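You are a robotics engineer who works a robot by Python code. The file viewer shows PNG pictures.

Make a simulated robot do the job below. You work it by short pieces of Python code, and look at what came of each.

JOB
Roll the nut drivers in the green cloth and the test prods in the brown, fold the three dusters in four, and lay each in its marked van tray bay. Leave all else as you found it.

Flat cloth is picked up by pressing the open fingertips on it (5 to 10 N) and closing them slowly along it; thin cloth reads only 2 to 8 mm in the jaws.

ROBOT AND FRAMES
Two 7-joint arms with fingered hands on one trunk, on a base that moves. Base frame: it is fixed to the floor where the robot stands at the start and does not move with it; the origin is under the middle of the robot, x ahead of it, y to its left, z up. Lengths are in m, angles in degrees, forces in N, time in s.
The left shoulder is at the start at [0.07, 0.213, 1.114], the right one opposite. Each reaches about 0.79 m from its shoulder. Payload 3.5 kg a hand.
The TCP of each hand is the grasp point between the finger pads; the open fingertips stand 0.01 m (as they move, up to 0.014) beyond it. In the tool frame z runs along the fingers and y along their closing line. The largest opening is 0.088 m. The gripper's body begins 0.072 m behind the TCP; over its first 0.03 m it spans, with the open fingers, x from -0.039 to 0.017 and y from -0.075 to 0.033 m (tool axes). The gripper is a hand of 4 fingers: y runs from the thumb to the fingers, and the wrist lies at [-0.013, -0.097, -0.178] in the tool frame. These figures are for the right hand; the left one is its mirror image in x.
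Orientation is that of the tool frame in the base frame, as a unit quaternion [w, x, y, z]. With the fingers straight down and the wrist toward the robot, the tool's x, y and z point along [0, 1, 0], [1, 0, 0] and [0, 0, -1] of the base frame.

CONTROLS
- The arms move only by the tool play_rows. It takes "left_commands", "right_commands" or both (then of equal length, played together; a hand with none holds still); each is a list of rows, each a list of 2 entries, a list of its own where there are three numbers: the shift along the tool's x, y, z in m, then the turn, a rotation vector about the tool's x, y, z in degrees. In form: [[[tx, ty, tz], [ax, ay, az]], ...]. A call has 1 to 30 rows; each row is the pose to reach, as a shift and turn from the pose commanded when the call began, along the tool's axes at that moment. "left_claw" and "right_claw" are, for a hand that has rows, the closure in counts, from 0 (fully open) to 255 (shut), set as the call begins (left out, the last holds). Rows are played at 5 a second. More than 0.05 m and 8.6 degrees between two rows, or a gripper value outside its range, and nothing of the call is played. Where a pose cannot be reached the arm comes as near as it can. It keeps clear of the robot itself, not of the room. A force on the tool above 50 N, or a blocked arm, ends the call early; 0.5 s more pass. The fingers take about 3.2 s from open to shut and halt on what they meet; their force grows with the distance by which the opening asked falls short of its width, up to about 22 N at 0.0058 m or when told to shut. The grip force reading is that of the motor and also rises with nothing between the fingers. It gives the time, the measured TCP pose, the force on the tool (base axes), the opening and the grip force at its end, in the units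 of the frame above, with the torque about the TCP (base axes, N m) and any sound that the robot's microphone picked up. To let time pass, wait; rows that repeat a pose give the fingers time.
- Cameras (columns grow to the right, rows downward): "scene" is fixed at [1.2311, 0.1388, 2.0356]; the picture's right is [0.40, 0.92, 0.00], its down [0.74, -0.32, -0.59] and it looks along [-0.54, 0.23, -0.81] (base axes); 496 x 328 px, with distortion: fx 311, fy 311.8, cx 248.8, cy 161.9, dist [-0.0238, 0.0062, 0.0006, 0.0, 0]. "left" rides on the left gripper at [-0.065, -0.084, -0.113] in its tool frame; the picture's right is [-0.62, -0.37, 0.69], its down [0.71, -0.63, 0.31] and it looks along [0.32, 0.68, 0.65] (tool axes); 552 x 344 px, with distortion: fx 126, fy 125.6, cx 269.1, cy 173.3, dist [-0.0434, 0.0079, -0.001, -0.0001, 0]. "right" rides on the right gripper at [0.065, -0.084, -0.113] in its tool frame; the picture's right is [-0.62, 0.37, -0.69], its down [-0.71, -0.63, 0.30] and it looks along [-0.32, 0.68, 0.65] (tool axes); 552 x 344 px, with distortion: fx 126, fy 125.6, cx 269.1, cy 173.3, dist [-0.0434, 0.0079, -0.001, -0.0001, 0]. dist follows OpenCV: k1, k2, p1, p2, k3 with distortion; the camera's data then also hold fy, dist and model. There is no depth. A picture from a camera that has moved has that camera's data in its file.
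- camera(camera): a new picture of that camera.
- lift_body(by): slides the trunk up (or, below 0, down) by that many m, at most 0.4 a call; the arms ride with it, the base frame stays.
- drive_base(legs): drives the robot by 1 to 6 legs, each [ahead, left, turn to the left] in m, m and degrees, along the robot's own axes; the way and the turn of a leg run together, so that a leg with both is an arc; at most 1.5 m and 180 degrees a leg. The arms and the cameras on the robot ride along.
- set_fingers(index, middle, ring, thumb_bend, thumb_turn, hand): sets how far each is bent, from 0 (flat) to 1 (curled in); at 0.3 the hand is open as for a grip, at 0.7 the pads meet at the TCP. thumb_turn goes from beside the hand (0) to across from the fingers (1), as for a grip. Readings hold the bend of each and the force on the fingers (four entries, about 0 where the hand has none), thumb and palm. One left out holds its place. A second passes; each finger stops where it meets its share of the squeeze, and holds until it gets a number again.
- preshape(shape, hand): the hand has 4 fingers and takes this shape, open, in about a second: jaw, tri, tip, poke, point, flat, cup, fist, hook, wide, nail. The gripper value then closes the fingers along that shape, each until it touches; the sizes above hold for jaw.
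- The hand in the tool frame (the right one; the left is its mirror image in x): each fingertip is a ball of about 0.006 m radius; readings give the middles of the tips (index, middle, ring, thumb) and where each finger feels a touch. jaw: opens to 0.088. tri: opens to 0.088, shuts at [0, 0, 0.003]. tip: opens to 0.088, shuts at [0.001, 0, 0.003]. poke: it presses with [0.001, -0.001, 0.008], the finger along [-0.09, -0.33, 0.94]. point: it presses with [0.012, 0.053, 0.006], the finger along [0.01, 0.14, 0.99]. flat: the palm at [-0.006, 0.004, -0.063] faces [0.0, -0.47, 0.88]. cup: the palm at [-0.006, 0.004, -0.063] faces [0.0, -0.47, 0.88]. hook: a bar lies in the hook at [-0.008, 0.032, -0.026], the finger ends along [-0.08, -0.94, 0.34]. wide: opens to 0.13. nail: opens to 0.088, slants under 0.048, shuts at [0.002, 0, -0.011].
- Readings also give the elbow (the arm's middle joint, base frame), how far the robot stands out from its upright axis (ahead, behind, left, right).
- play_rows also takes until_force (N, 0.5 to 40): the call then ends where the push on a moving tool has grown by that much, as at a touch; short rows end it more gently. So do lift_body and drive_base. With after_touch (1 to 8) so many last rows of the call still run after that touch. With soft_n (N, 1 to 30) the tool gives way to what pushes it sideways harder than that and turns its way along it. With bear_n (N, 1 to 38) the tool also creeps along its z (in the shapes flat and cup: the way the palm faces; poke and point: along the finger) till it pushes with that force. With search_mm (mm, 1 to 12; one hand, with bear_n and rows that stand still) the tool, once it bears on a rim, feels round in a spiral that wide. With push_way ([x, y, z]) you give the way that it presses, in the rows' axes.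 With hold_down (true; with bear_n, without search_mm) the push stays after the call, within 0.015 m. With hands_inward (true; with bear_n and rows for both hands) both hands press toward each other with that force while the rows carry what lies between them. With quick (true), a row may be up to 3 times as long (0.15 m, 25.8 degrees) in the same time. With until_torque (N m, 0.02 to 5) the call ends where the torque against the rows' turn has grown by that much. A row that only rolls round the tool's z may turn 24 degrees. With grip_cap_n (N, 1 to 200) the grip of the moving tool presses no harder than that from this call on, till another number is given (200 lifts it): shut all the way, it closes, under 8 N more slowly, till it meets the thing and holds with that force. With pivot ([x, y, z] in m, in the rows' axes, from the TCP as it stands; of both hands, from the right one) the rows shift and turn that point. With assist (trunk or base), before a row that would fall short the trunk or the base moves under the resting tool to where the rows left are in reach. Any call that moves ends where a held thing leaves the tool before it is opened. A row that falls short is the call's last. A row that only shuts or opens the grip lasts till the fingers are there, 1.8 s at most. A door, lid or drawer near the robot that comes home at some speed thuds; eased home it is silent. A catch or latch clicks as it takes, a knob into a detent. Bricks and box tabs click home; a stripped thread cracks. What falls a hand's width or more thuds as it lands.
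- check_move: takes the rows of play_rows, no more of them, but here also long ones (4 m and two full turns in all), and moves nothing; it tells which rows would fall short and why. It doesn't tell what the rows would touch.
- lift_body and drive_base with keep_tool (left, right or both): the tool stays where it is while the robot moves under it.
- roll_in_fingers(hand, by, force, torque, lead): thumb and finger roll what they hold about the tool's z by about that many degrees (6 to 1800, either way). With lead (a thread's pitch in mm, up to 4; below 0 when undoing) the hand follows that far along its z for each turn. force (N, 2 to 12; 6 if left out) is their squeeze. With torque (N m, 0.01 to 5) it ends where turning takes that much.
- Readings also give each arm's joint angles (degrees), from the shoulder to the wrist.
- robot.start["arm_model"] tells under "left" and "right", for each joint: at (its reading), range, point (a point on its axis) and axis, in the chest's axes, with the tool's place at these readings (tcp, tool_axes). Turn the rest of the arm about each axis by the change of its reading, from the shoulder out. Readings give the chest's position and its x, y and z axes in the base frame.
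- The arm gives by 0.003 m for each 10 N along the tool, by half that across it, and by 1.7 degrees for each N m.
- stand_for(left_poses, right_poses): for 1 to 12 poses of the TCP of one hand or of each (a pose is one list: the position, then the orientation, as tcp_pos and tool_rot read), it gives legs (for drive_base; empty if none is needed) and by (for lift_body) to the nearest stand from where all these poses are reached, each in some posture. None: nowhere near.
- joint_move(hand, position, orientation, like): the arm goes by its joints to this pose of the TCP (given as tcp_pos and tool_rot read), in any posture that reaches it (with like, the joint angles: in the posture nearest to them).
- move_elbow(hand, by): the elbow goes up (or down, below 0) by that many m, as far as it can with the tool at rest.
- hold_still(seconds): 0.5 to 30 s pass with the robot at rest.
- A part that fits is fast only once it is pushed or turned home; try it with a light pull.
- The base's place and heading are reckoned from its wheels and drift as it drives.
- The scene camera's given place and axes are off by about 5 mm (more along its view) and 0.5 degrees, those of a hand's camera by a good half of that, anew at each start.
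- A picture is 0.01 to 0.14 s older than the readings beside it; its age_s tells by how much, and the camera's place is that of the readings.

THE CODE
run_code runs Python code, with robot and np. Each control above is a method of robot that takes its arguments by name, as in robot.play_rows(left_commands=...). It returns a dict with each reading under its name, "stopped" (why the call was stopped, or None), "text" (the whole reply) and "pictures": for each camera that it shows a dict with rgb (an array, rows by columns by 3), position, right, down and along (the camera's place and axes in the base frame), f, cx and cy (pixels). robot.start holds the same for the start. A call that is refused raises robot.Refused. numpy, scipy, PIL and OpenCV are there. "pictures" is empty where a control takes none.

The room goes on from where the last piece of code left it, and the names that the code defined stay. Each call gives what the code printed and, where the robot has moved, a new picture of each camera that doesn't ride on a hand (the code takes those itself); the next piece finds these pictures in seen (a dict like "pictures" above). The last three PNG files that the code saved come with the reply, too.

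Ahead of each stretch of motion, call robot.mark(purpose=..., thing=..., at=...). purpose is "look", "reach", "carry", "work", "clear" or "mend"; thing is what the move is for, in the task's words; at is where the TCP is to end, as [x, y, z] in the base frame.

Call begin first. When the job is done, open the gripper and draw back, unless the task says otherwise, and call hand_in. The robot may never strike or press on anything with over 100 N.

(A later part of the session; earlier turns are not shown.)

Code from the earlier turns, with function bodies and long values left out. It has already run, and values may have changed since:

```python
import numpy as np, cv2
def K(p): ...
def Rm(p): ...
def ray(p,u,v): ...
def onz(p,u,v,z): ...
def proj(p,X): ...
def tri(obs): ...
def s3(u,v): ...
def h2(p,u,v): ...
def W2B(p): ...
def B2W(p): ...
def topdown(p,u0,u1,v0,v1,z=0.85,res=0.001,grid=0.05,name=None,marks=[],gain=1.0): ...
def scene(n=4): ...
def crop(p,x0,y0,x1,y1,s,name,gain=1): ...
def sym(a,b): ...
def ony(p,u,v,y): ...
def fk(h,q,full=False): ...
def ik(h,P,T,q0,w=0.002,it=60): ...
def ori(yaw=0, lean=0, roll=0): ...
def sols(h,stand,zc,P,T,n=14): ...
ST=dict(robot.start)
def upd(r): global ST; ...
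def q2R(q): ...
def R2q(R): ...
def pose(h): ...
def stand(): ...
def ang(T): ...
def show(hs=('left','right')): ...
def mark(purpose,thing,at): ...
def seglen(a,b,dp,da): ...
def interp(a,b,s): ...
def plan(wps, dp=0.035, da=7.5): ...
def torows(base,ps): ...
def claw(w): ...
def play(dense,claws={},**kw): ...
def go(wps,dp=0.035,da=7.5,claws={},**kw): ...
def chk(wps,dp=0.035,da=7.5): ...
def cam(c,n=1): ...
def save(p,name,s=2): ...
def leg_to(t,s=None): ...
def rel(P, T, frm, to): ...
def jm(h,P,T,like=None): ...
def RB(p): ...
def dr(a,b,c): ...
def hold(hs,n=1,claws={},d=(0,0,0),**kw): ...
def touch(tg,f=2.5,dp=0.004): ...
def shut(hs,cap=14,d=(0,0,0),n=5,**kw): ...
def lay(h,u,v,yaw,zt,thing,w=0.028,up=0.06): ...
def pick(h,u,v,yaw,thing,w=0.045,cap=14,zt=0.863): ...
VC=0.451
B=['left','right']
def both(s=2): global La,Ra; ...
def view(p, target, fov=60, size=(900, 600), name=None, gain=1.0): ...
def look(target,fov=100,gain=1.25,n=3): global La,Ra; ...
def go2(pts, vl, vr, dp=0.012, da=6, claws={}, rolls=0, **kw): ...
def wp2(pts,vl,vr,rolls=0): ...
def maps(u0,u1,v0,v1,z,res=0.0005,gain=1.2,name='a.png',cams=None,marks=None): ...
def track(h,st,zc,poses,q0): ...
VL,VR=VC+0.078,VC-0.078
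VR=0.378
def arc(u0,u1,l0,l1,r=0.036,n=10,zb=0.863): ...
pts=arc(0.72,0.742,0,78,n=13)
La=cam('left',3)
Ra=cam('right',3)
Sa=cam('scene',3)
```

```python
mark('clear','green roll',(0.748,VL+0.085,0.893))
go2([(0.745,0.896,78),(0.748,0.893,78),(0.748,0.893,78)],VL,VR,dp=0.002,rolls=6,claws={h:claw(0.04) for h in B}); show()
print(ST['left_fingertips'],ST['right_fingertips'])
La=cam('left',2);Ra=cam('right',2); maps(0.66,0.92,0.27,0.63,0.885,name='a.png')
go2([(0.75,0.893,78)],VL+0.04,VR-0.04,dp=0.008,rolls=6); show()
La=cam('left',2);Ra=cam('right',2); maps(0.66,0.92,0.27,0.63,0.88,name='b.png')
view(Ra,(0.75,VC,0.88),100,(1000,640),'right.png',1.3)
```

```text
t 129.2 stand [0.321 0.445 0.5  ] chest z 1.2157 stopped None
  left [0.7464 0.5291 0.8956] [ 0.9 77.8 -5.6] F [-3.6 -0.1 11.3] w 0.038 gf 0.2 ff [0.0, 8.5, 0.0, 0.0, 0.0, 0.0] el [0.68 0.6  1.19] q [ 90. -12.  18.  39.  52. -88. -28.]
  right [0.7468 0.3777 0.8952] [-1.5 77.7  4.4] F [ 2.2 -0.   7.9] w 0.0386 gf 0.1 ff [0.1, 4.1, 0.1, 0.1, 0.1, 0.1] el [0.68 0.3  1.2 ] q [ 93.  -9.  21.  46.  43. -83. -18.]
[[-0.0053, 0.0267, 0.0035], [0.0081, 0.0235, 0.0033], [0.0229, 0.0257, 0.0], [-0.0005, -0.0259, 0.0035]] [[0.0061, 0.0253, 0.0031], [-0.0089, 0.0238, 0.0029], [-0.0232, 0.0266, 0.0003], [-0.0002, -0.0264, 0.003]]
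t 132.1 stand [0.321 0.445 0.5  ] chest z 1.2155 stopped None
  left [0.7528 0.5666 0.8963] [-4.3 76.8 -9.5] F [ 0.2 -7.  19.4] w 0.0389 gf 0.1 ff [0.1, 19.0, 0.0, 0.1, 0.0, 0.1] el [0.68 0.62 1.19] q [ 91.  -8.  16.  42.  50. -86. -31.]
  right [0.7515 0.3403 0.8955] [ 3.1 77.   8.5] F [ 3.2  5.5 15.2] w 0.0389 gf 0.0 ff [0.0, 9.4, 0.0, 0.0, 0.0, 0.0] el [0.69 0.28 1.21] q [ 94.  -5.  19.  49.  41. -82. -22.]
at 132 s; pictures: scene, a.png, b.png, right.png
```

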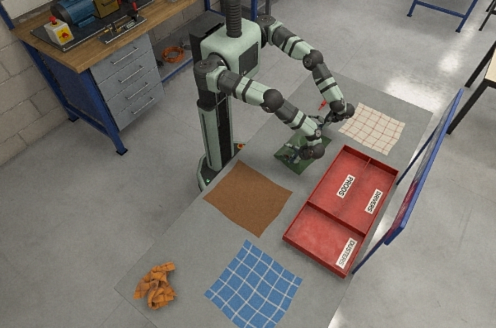

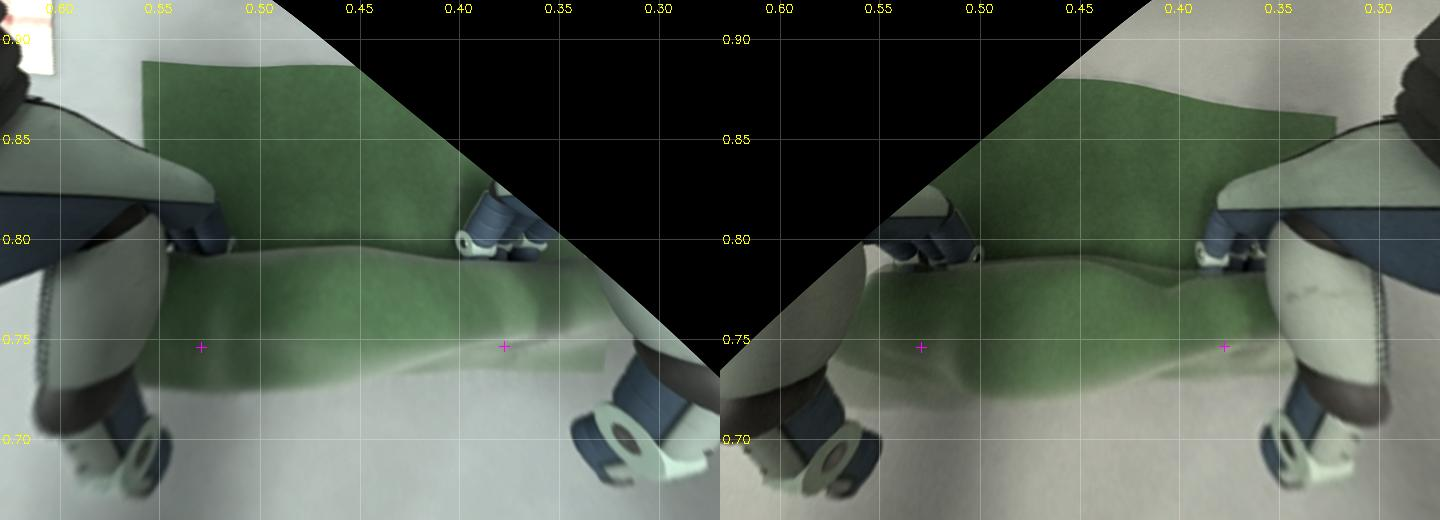

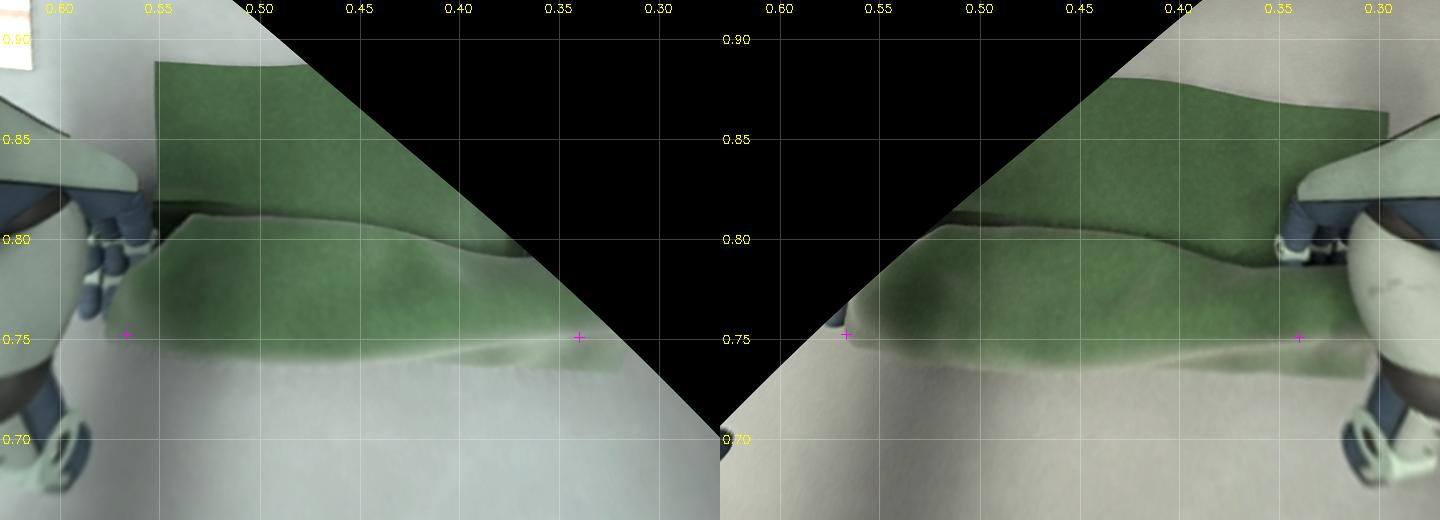

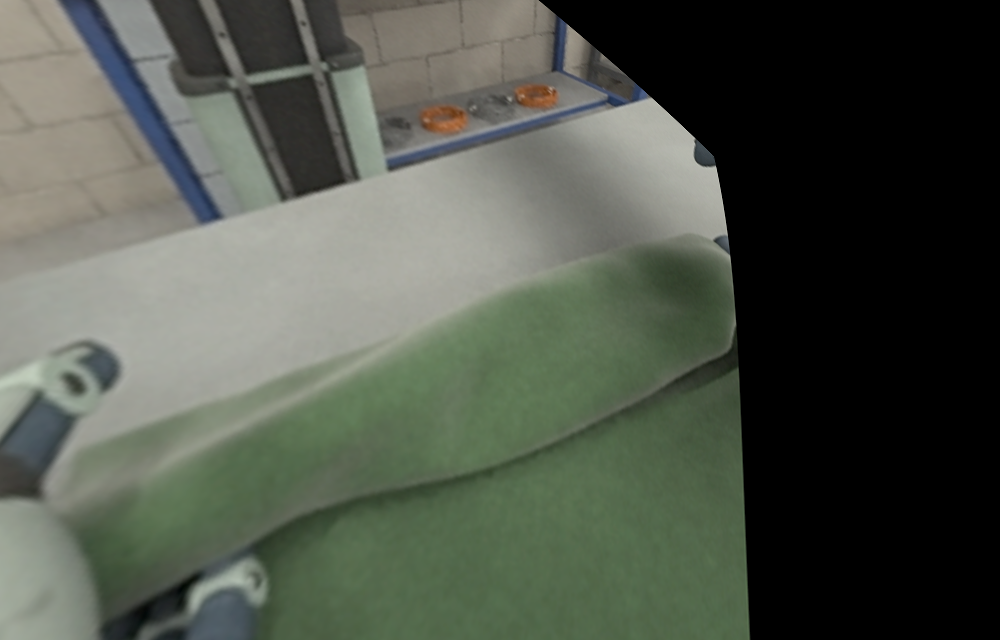

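```python
TL=ori(0,76,-6);TR=ori(0,76,6)
go({'left':[((0.752,0.568,0.901),TL),((0.755,0.60,0.905),TL)],'right':[((0.751,0.339,0.901),TR),((0.753,0.27,0.901),TR)]},dp=0.008); show()
La=cam('left',2);Ra=cam('right',2); maps(0.66,0.92,0.22,0.63,0.87,name='a.png')
view(Ra,(0.76,0.37,0.87),110,(1000,640),'right.png',1.3);view(La,(0.76,0.52,0.87),110,(1000,640),'left.png',1.3)
```

```text
t 135.5 stand [0.321 0.445 0.5  ] chest z 1.2155 stopped None
  left [0.7534 0.6033 0.8997] [ 4.4 77.3 -2.1] F [ 0.1 -0.3  0.3] w 0.0393 gf 0.0 ff [0.0, 0.1, 0.0, 0.0, 0.0, 0.0] el [0.68 0.64 1.2 ] q [ 93.  -4.  15.  45.  53. -85. -36.]
  right [0.7525 0.2675 0.8963] [-1.8 77.   4.5] F [3.6 1.1 1. ] w 0.0403 gf 0.1 ff [0.1, 0.0, 0.1, 0.0, 0.0, 0.0] el [0.69 0.24 1.22] q [ 97.   2.  14.  55.  40. -80. -26.]
at 136 s; pictures: scene, a.png, right.png, left.png
```

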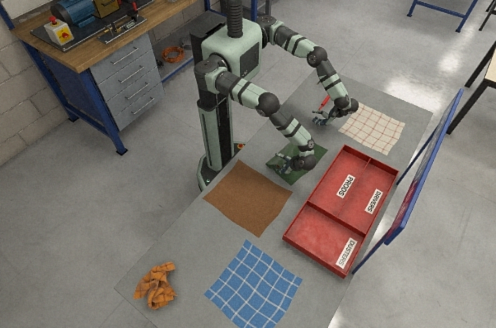

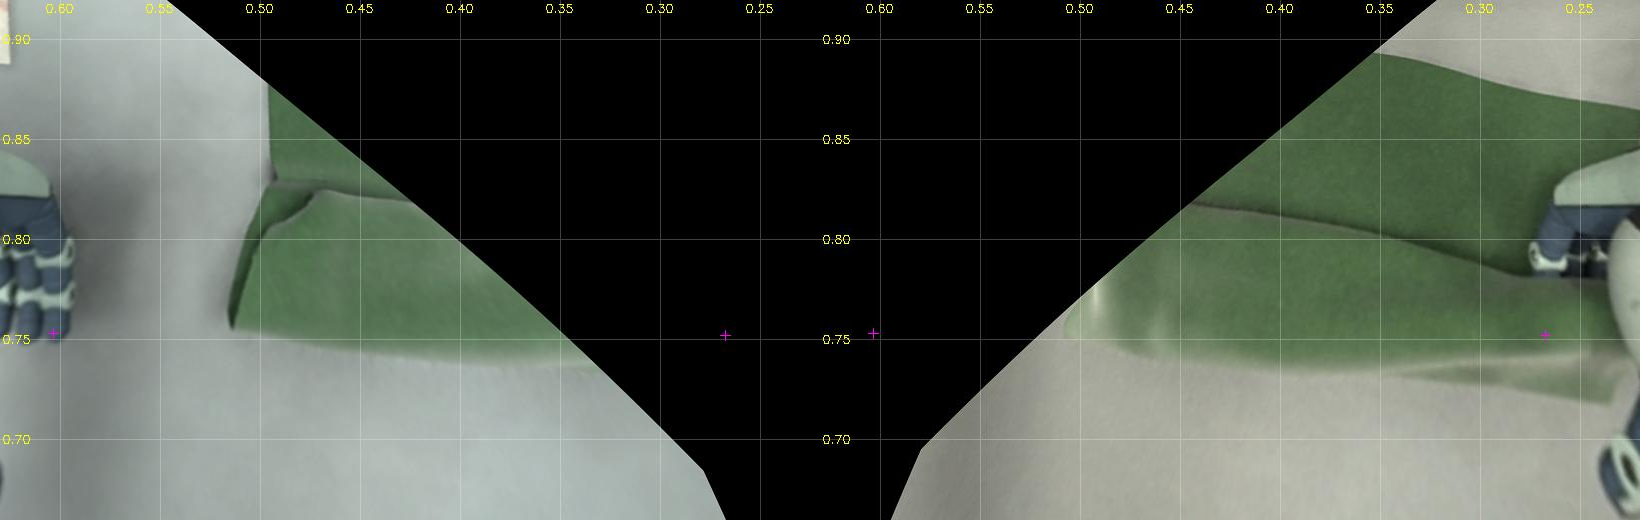

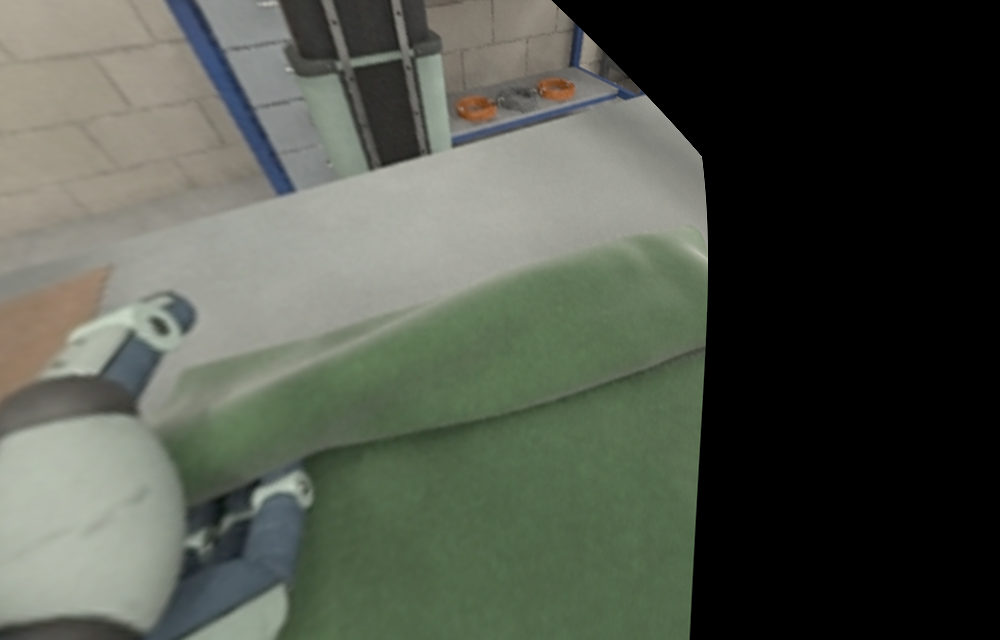

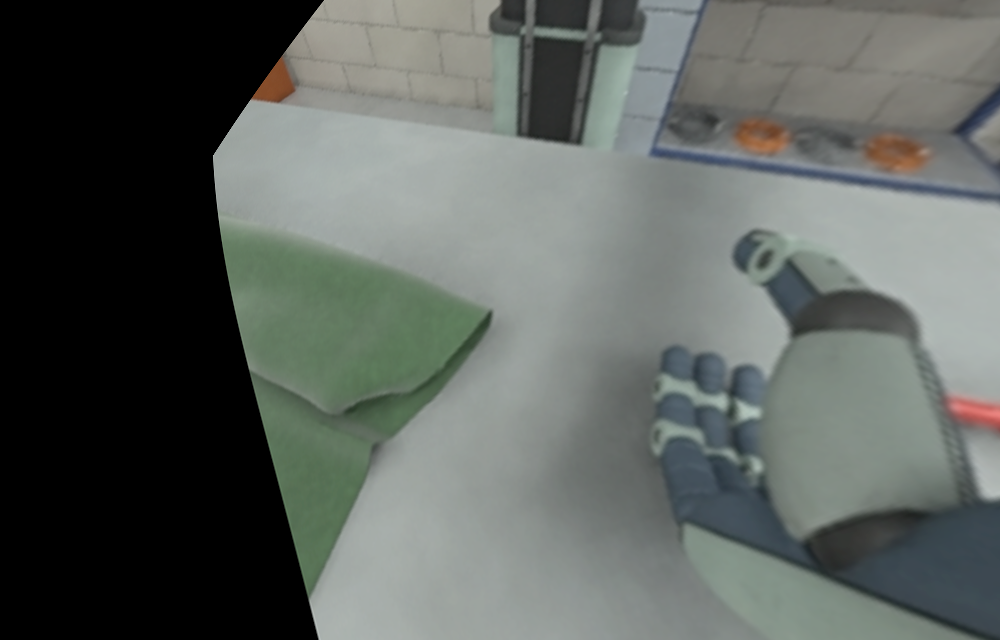

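```python
mark('reach','green roll',(0.782,0.452,0.868))
go({'left':[((0.765,0.59,0.925),ori(0,55,-4)),((0.78,0.50,0.94),ori(0,15,-6)),((0.78,0.455,0.925),ori(0,0,-6))]},dp=0.025,da=8,claws={'left':0}); show()
La=cam('left',3);Ra=cam('right',2); maps(0.66,0.95,0.18,0.55,0.87,name='a.png')
view(La,(0.78,0.38,0.87),110,(1000,640),'left.png',1.3)
Sa=cam('scene',3); crop(Sa,240,110,360,210,8,'c.png',1.3)
```

```text
t 138.9 stand [0.321 0.445 0.5  ] chest z 1.2146 stopped None
  left [0.7789 0.4551 0.9252] [-0.4  0.3 -6.2] F [0.  0.  0.2] w 0.0815 gf 0.1 ff [0.0, 0.1, 0.0, 0.0, 0.1, 0.0] el [0.67 0.67 1.29] q [108.   6.  59. 114.  60.  31.  16.]
  right [0.7524 0.2674 0.896 ] [-1.9 77.2  4.5] F [3.6 1.2 0.6] w 0.0393 gf 0.0 ff [0.0, 0.1, 0.2, 0.0, 0.0, 0.1] el [0.69 0.24 1.22] q [ 97.   2.  14.  55.  40. -80. -26.]
at 142 s; pictures: scene, a.png, left.png, c.png
```

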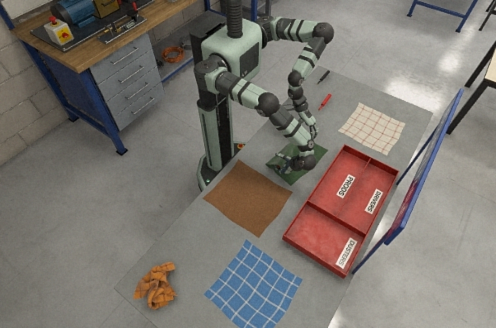

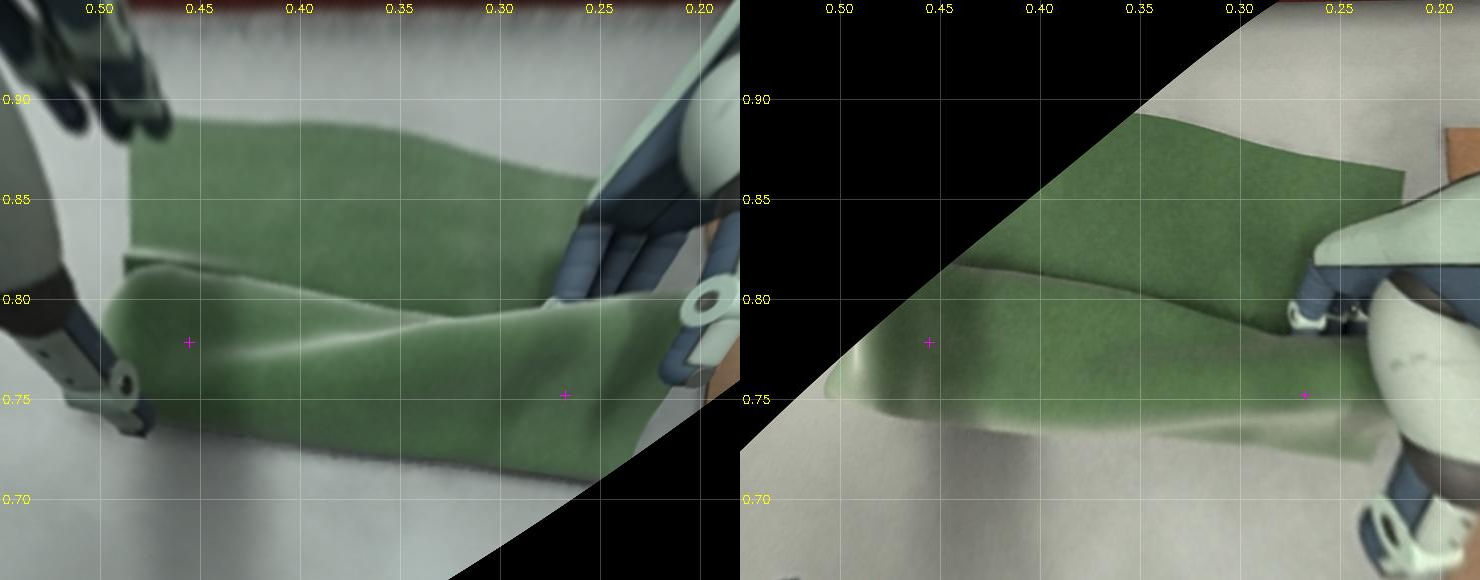

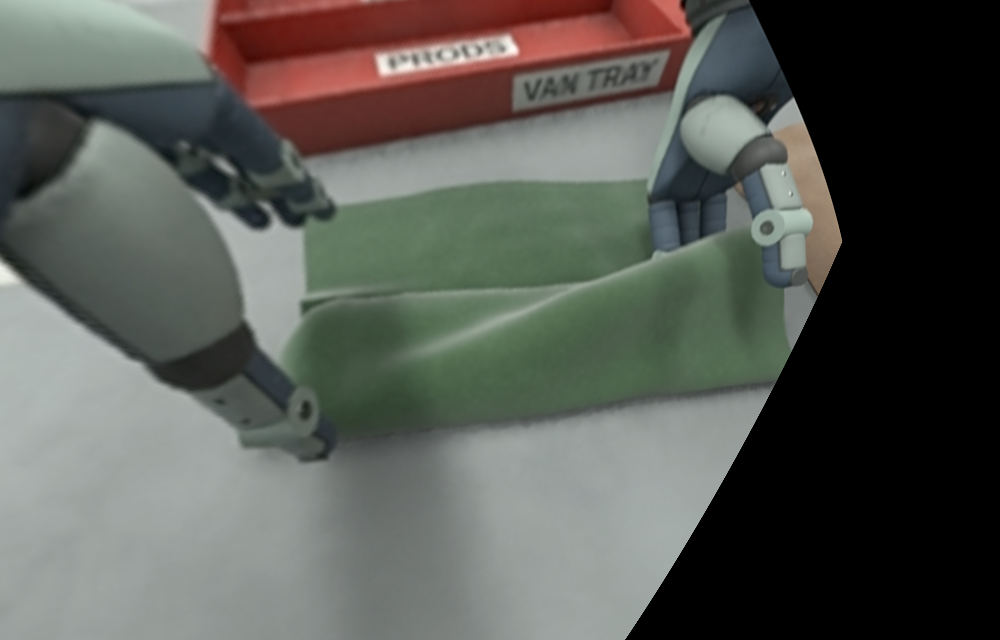

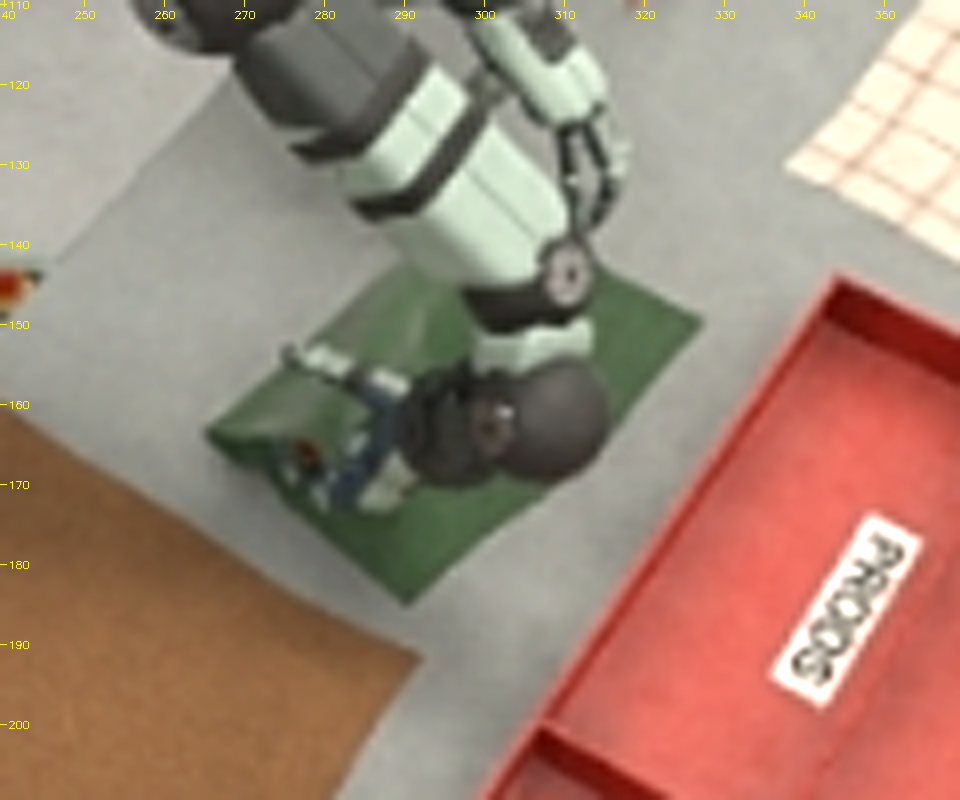

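```python
print('red end',B2W(onz(Sa,278.2,165.5,0.885)),'corner',B2W(onz(Sa,265,163.5,0.853)),B2W(onz(Sa,290.5,185,0.853)))
T=ori(-5,0,-6)
go({'left':[((0.779,0.442,0.89),T),((0.779,0.44,0.867),T)]},dp=[0.015,0.008])
shut(['left'],cap=6,n=10); show(['left'])
mark('clear','green roll',(0.755,0.19,0.91))
TR=ori(0,76,4)
go({'right':[((0.752,0.267,0.904),TR),((0.756,0.225,0.904),TR)]},dp=0.007); show()
La=cam('left',3);Ra=cam('right',2); maps(0.66,0.95,0.15,0.55,0.87,name='a.png')
view(La,(0.78,0.35,0.87),110,(1000,640),'left.png',1.3)
Sa=cam('scene',3); crop(Sa,240,110,360,210,8,'c.png',1.3)
```

```text
red end [0.76139666 0.22419097 0.885     ] corner [0.69465334 0.21897022 0.853     ] [0.85281092 0.18613018 0.853     ]
t 152.1 stand [0.321 0.445 0.5  ] chest z 1.2146 stopped None
  left [0.7795 0.4402 0.8673] [-4.8 -0.3 -5.6] F [-0.6 -0.1  2.1] w 0.0373 gf 6.2 ff [0.0, 0.1, 0.0, 0.0, 0.4, 0.0] el [0.68 0.66 1.25] q [101.   3.  53. 107.  50.  37.   6.]
t 154.7 stand [0.321 0.445 0.5  ] chest z 1.2146 stopped None
  left [0.7795 0.4402 0.8671] [-4.8 -0.3 -5.6] F [-0.5 -0.   1.2] w 0.0333 gf 5.7 ff [0.0, 0.1, 0.0, 0.1, 0.4, 0.1] el [0.68 0.66 1.25] q [101.   3.  53. 107.  50.  38.   7.]
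  right [0.7554 0.2252 0.9043] [ 0.1 76.1  4.3] F [4.  1.1 0.8] w 0.0399 gf 0.1 ff [0.1, 0.0, 0.1, 0.0, 0.0, 0.0] el [0.69 0.22 1.23] q [ 99.   5.   9.  56.  37. -80. -30.]
at 156 s; pictures: scene, a.png, left.png, c.png
```

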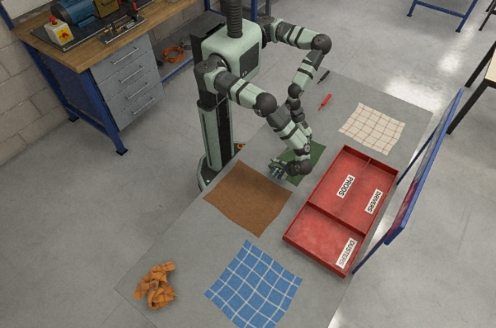

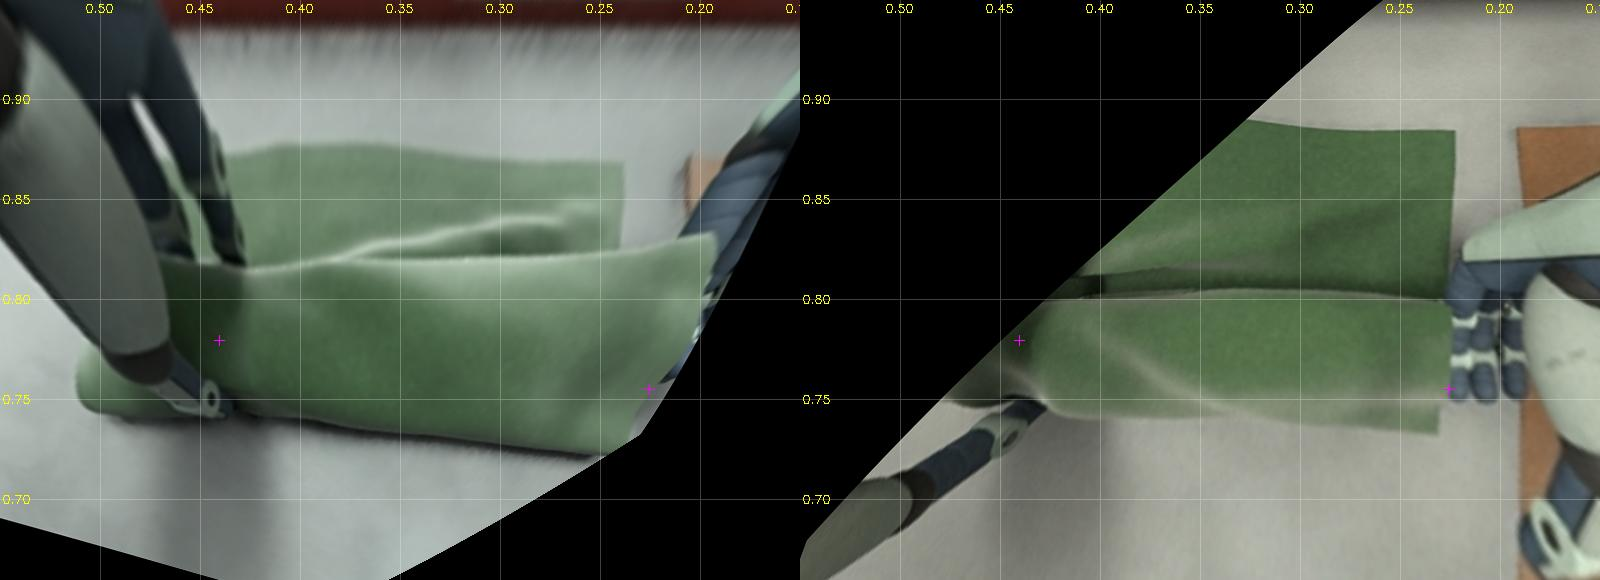

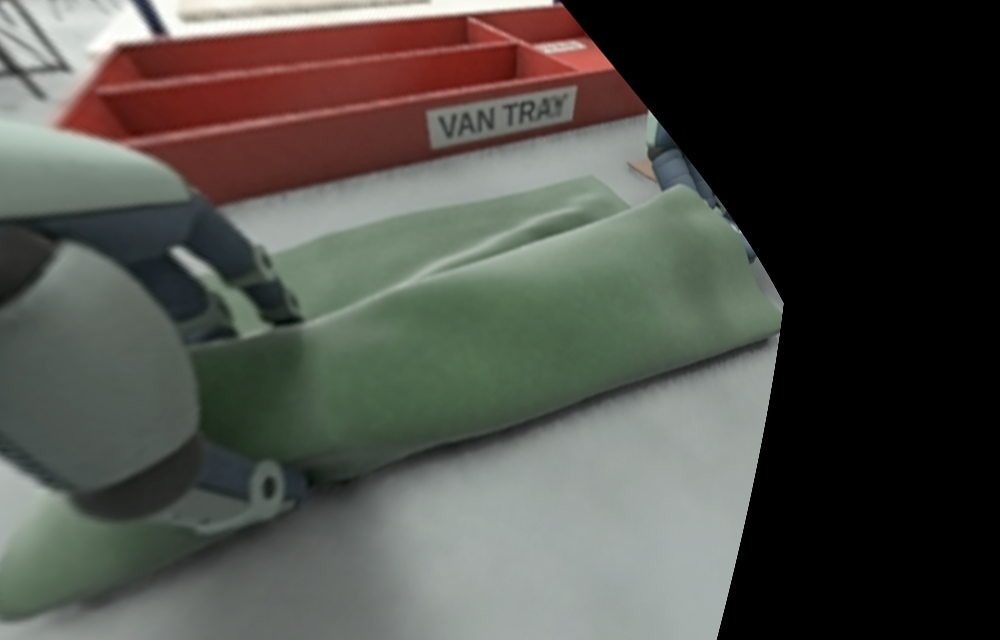

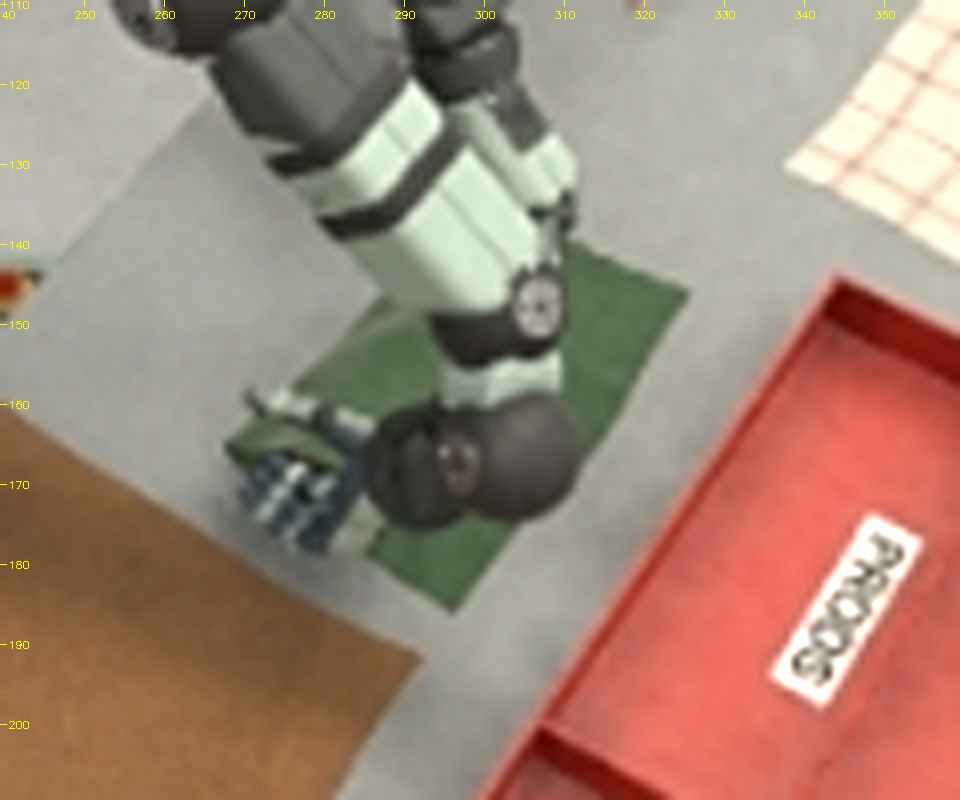

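```python
go({'right':[((0.757,0.20,0.906),TR),((0.765,0.185,0.925),ori(0,55,4)),((0.77,0.20,0.935),ori(0,15,6)),((0.77,0.215,0.93),ori(0,0,6))]},dp=[0.009,0.02,0.02,0.02],da=8,claws={'right':claw(0.04)}); show()
La=cam('left',3);Ra=cam('right',3); maps(0.66,0.95,0.15,0.55,0.87,name='a.png')
view(Ra,(0.78,0.30,0.87),110,(1000,640),'right.png',1.3)
Sa=cam('scene',6); crop(Sa,255,130,335,195,12,'c.png',1.5)
```

```text
t 159.5 stand [0.321 0.445 0.5  ] chest z 1.2146 stopped None
  left [0.7795 0.4397 0.8668] [-4.8 -0.3 -5.6] F [-0.6  0.   0.7] w 0.0294 gf 5.6 ff [0.0, 0.0, 0.0, 0.0, 0.4, 0.0] el [0.68 0.66 1.25] q [100.   3.  53. 107.  50.  37.   6.]
  right [0.7697 0.2146 0.9301] [ 0.2 -0.1  6. ] F [ 0.3 -0.1 -0.4] w 0.0403 gf 0.0 ff [0.0, 0.1, 0.0, 0.0, 0.0, 0.0] el [0.56 0.02 1.32] q [130.  50.  21. 130.  24.  32. -30.]
at 160 s; pictures: scene, a.png, right.png, c.png
```

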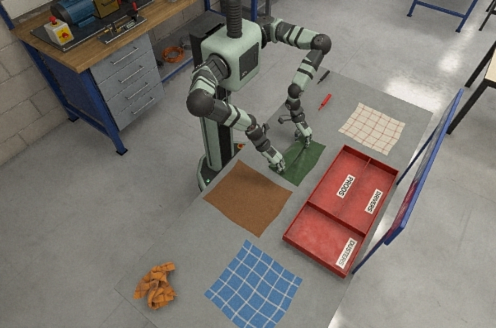

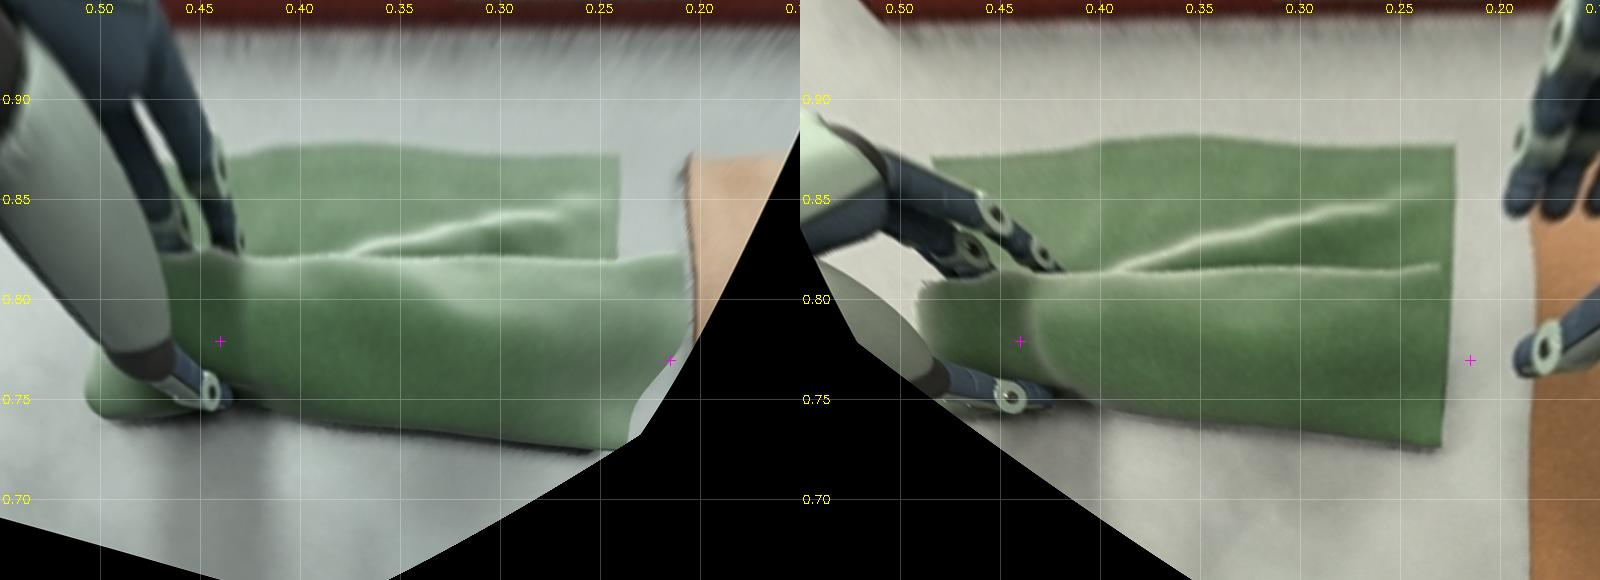

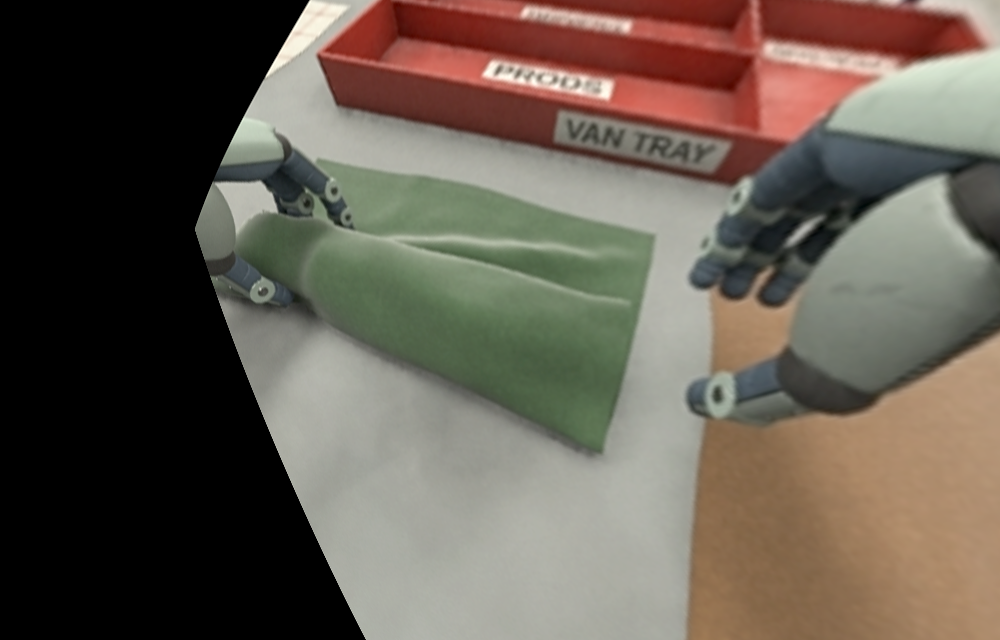

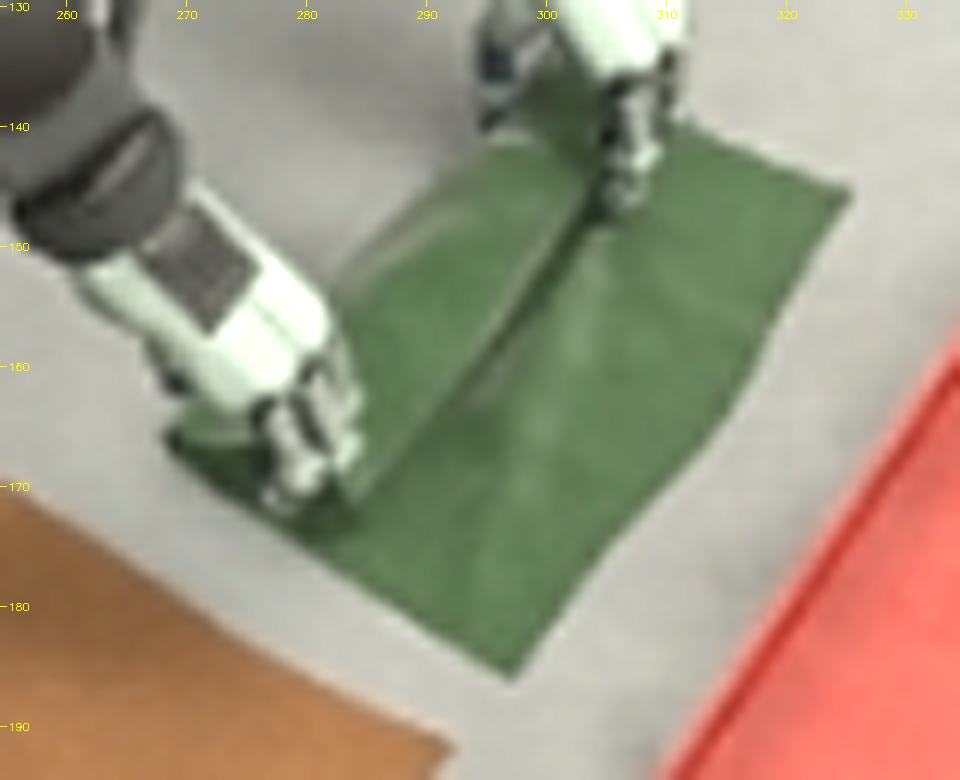

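```python
mark('reach','green roll',(0.772,0.29,0.867))
go({'right':[((0.772,0.285,0.915),ori(-3,0,8))]},dp=0.012,claws={'right':0}); show()
La=cam('left',3);Ra=cam('right',3); maps(0.66,0.95,0.15,0.55,0.87,name='a.png')
Sa=cam('scene',8); crop(Sa,255,130,335,195,12,'c.png',1.7)
```

```text
t 161.4 stand [0.321 0.445 0.5  ] chest z 1.2146 stopped None
  left [0.7795 0.44   0.8669] [-4.8 -0.3 -5.7] F [-0.2 -0.2  0.5] w 0.029 gf 5.7 ff [0.0, 0.0, 0.0, 0.0, 0.4, 0.0] el [0.68 0.66 1.25] q [100.   3.  53. 107.  50.  38.   6.]
  right [0.7721 0.2855 0.9146] [-3.2 -0.   8. ] F [ 0.4 -0.6 -0.5] w 0.0881 gf 0.0 ff [0.0, 0.0, 0.1, 0.1, 0.1, 0.1] el [0.63 0.09 1.32] q [121.  33.  31. 129.  30.  38.  -7.]
at 161 s; pictures: scene, a.png, c.png
```

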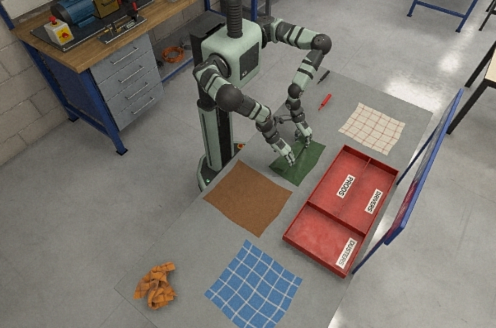

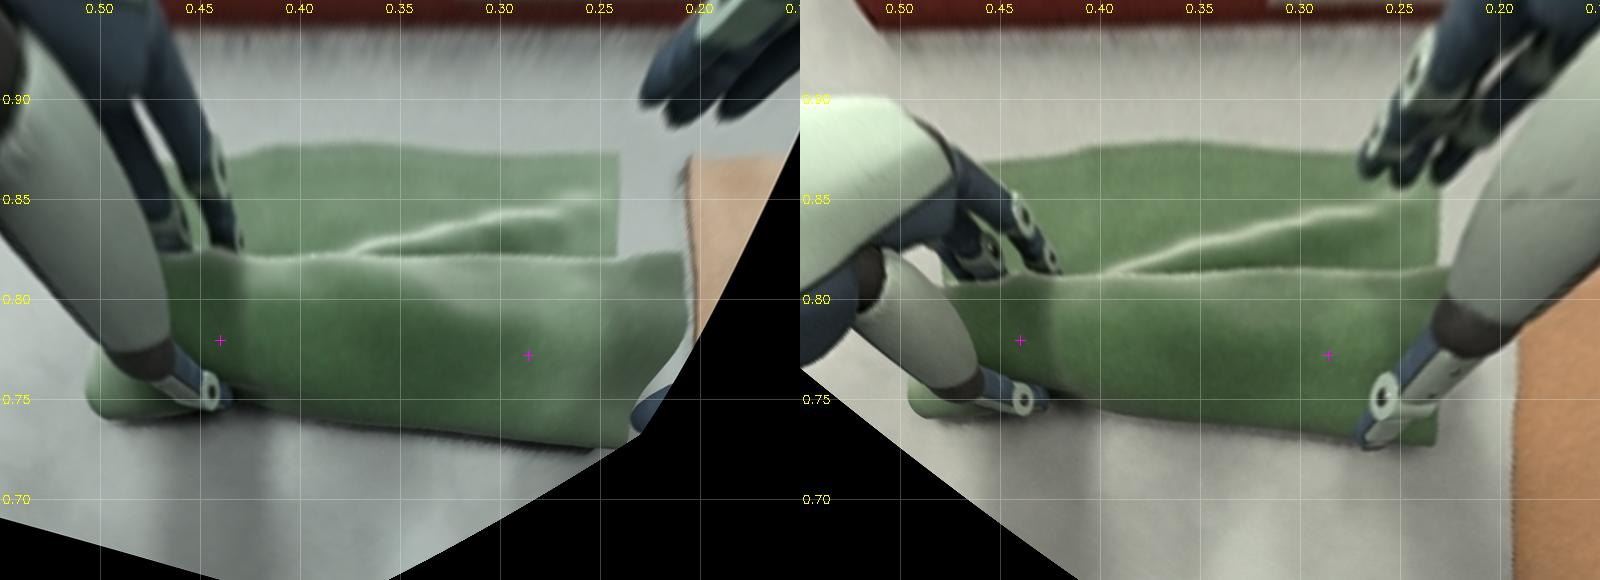

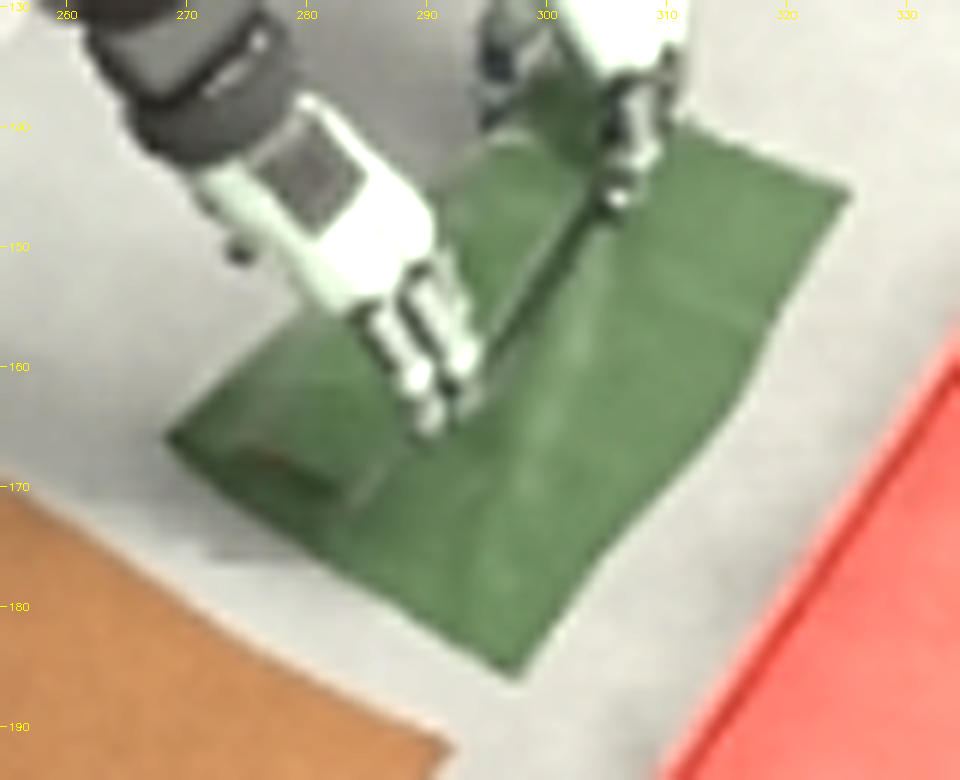

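```python
print(B2W(onz(Sa,277,167.5,0.858)),B2W(onz(Sa,268,166,0.853)),B2W(onz(Sa,297.5,186,0.853)))
T=ori(-3,0,7)
go({'right':[((0.77,0.29,0.885),T),((0.77,0.29,0.8675),T)]},dp=[0.012,0.007])
shut(['right'],cap=6,n=12); show()
print(ST['left_fingertips'],ST['right_fingertips'])
look((0.78,0.365,0.87)); maps(0.66,0.95,0.15,0.55,0.87,name='a.png')
```

```text
[0.75436253 0.22886462 0.858     ] [0.71397673 0.21507693 0.853     ] [0.88100118 0.19962135 0.853     ]
t 168.3 stand [0.321 0.445 0.5  ] chest z 1.2146 stopped None
  left [0.7795 0.44   0.8668] [-4.8 -0.4 -5.6] F [-0.4  0.3  0.2] w 0.0248 gf 6.2 ff [0.1, 0.0, 0.0, 0.1, 0.3, 0.0] el [0.68 0.66 1.25] q [100.   3.  53. 107.  50.  37.   6.]
  right [0.7702 0.2889 0.8689] [-3.2 -0.2  7.1] F [ 1.2 -0.6  2. ] w 0.0112 gf 6.4 ff [0.1, 0.1, 0.0, 0.0, 0.0, 0.0] el [0.65 0.11 1.29] q [112.  30.  30. 124.  26.  44.  -9.]
[[-0.0051, 0.0319, 0.0042], [0.0105, 0.0022, 0.005], [0.0229, 0.0092, -0.0003], [-0.0002, -0.0231, 0.0019]] [[0.0045, 0.009, 0.0034], [-0.009, 0.0108, 0.003], [-0.0227, 0.0096, 0.0008], [0.0001, -0.0127, 0.0026]]
at 168 s; pictures: scene, left.png, right.png, a.png
```

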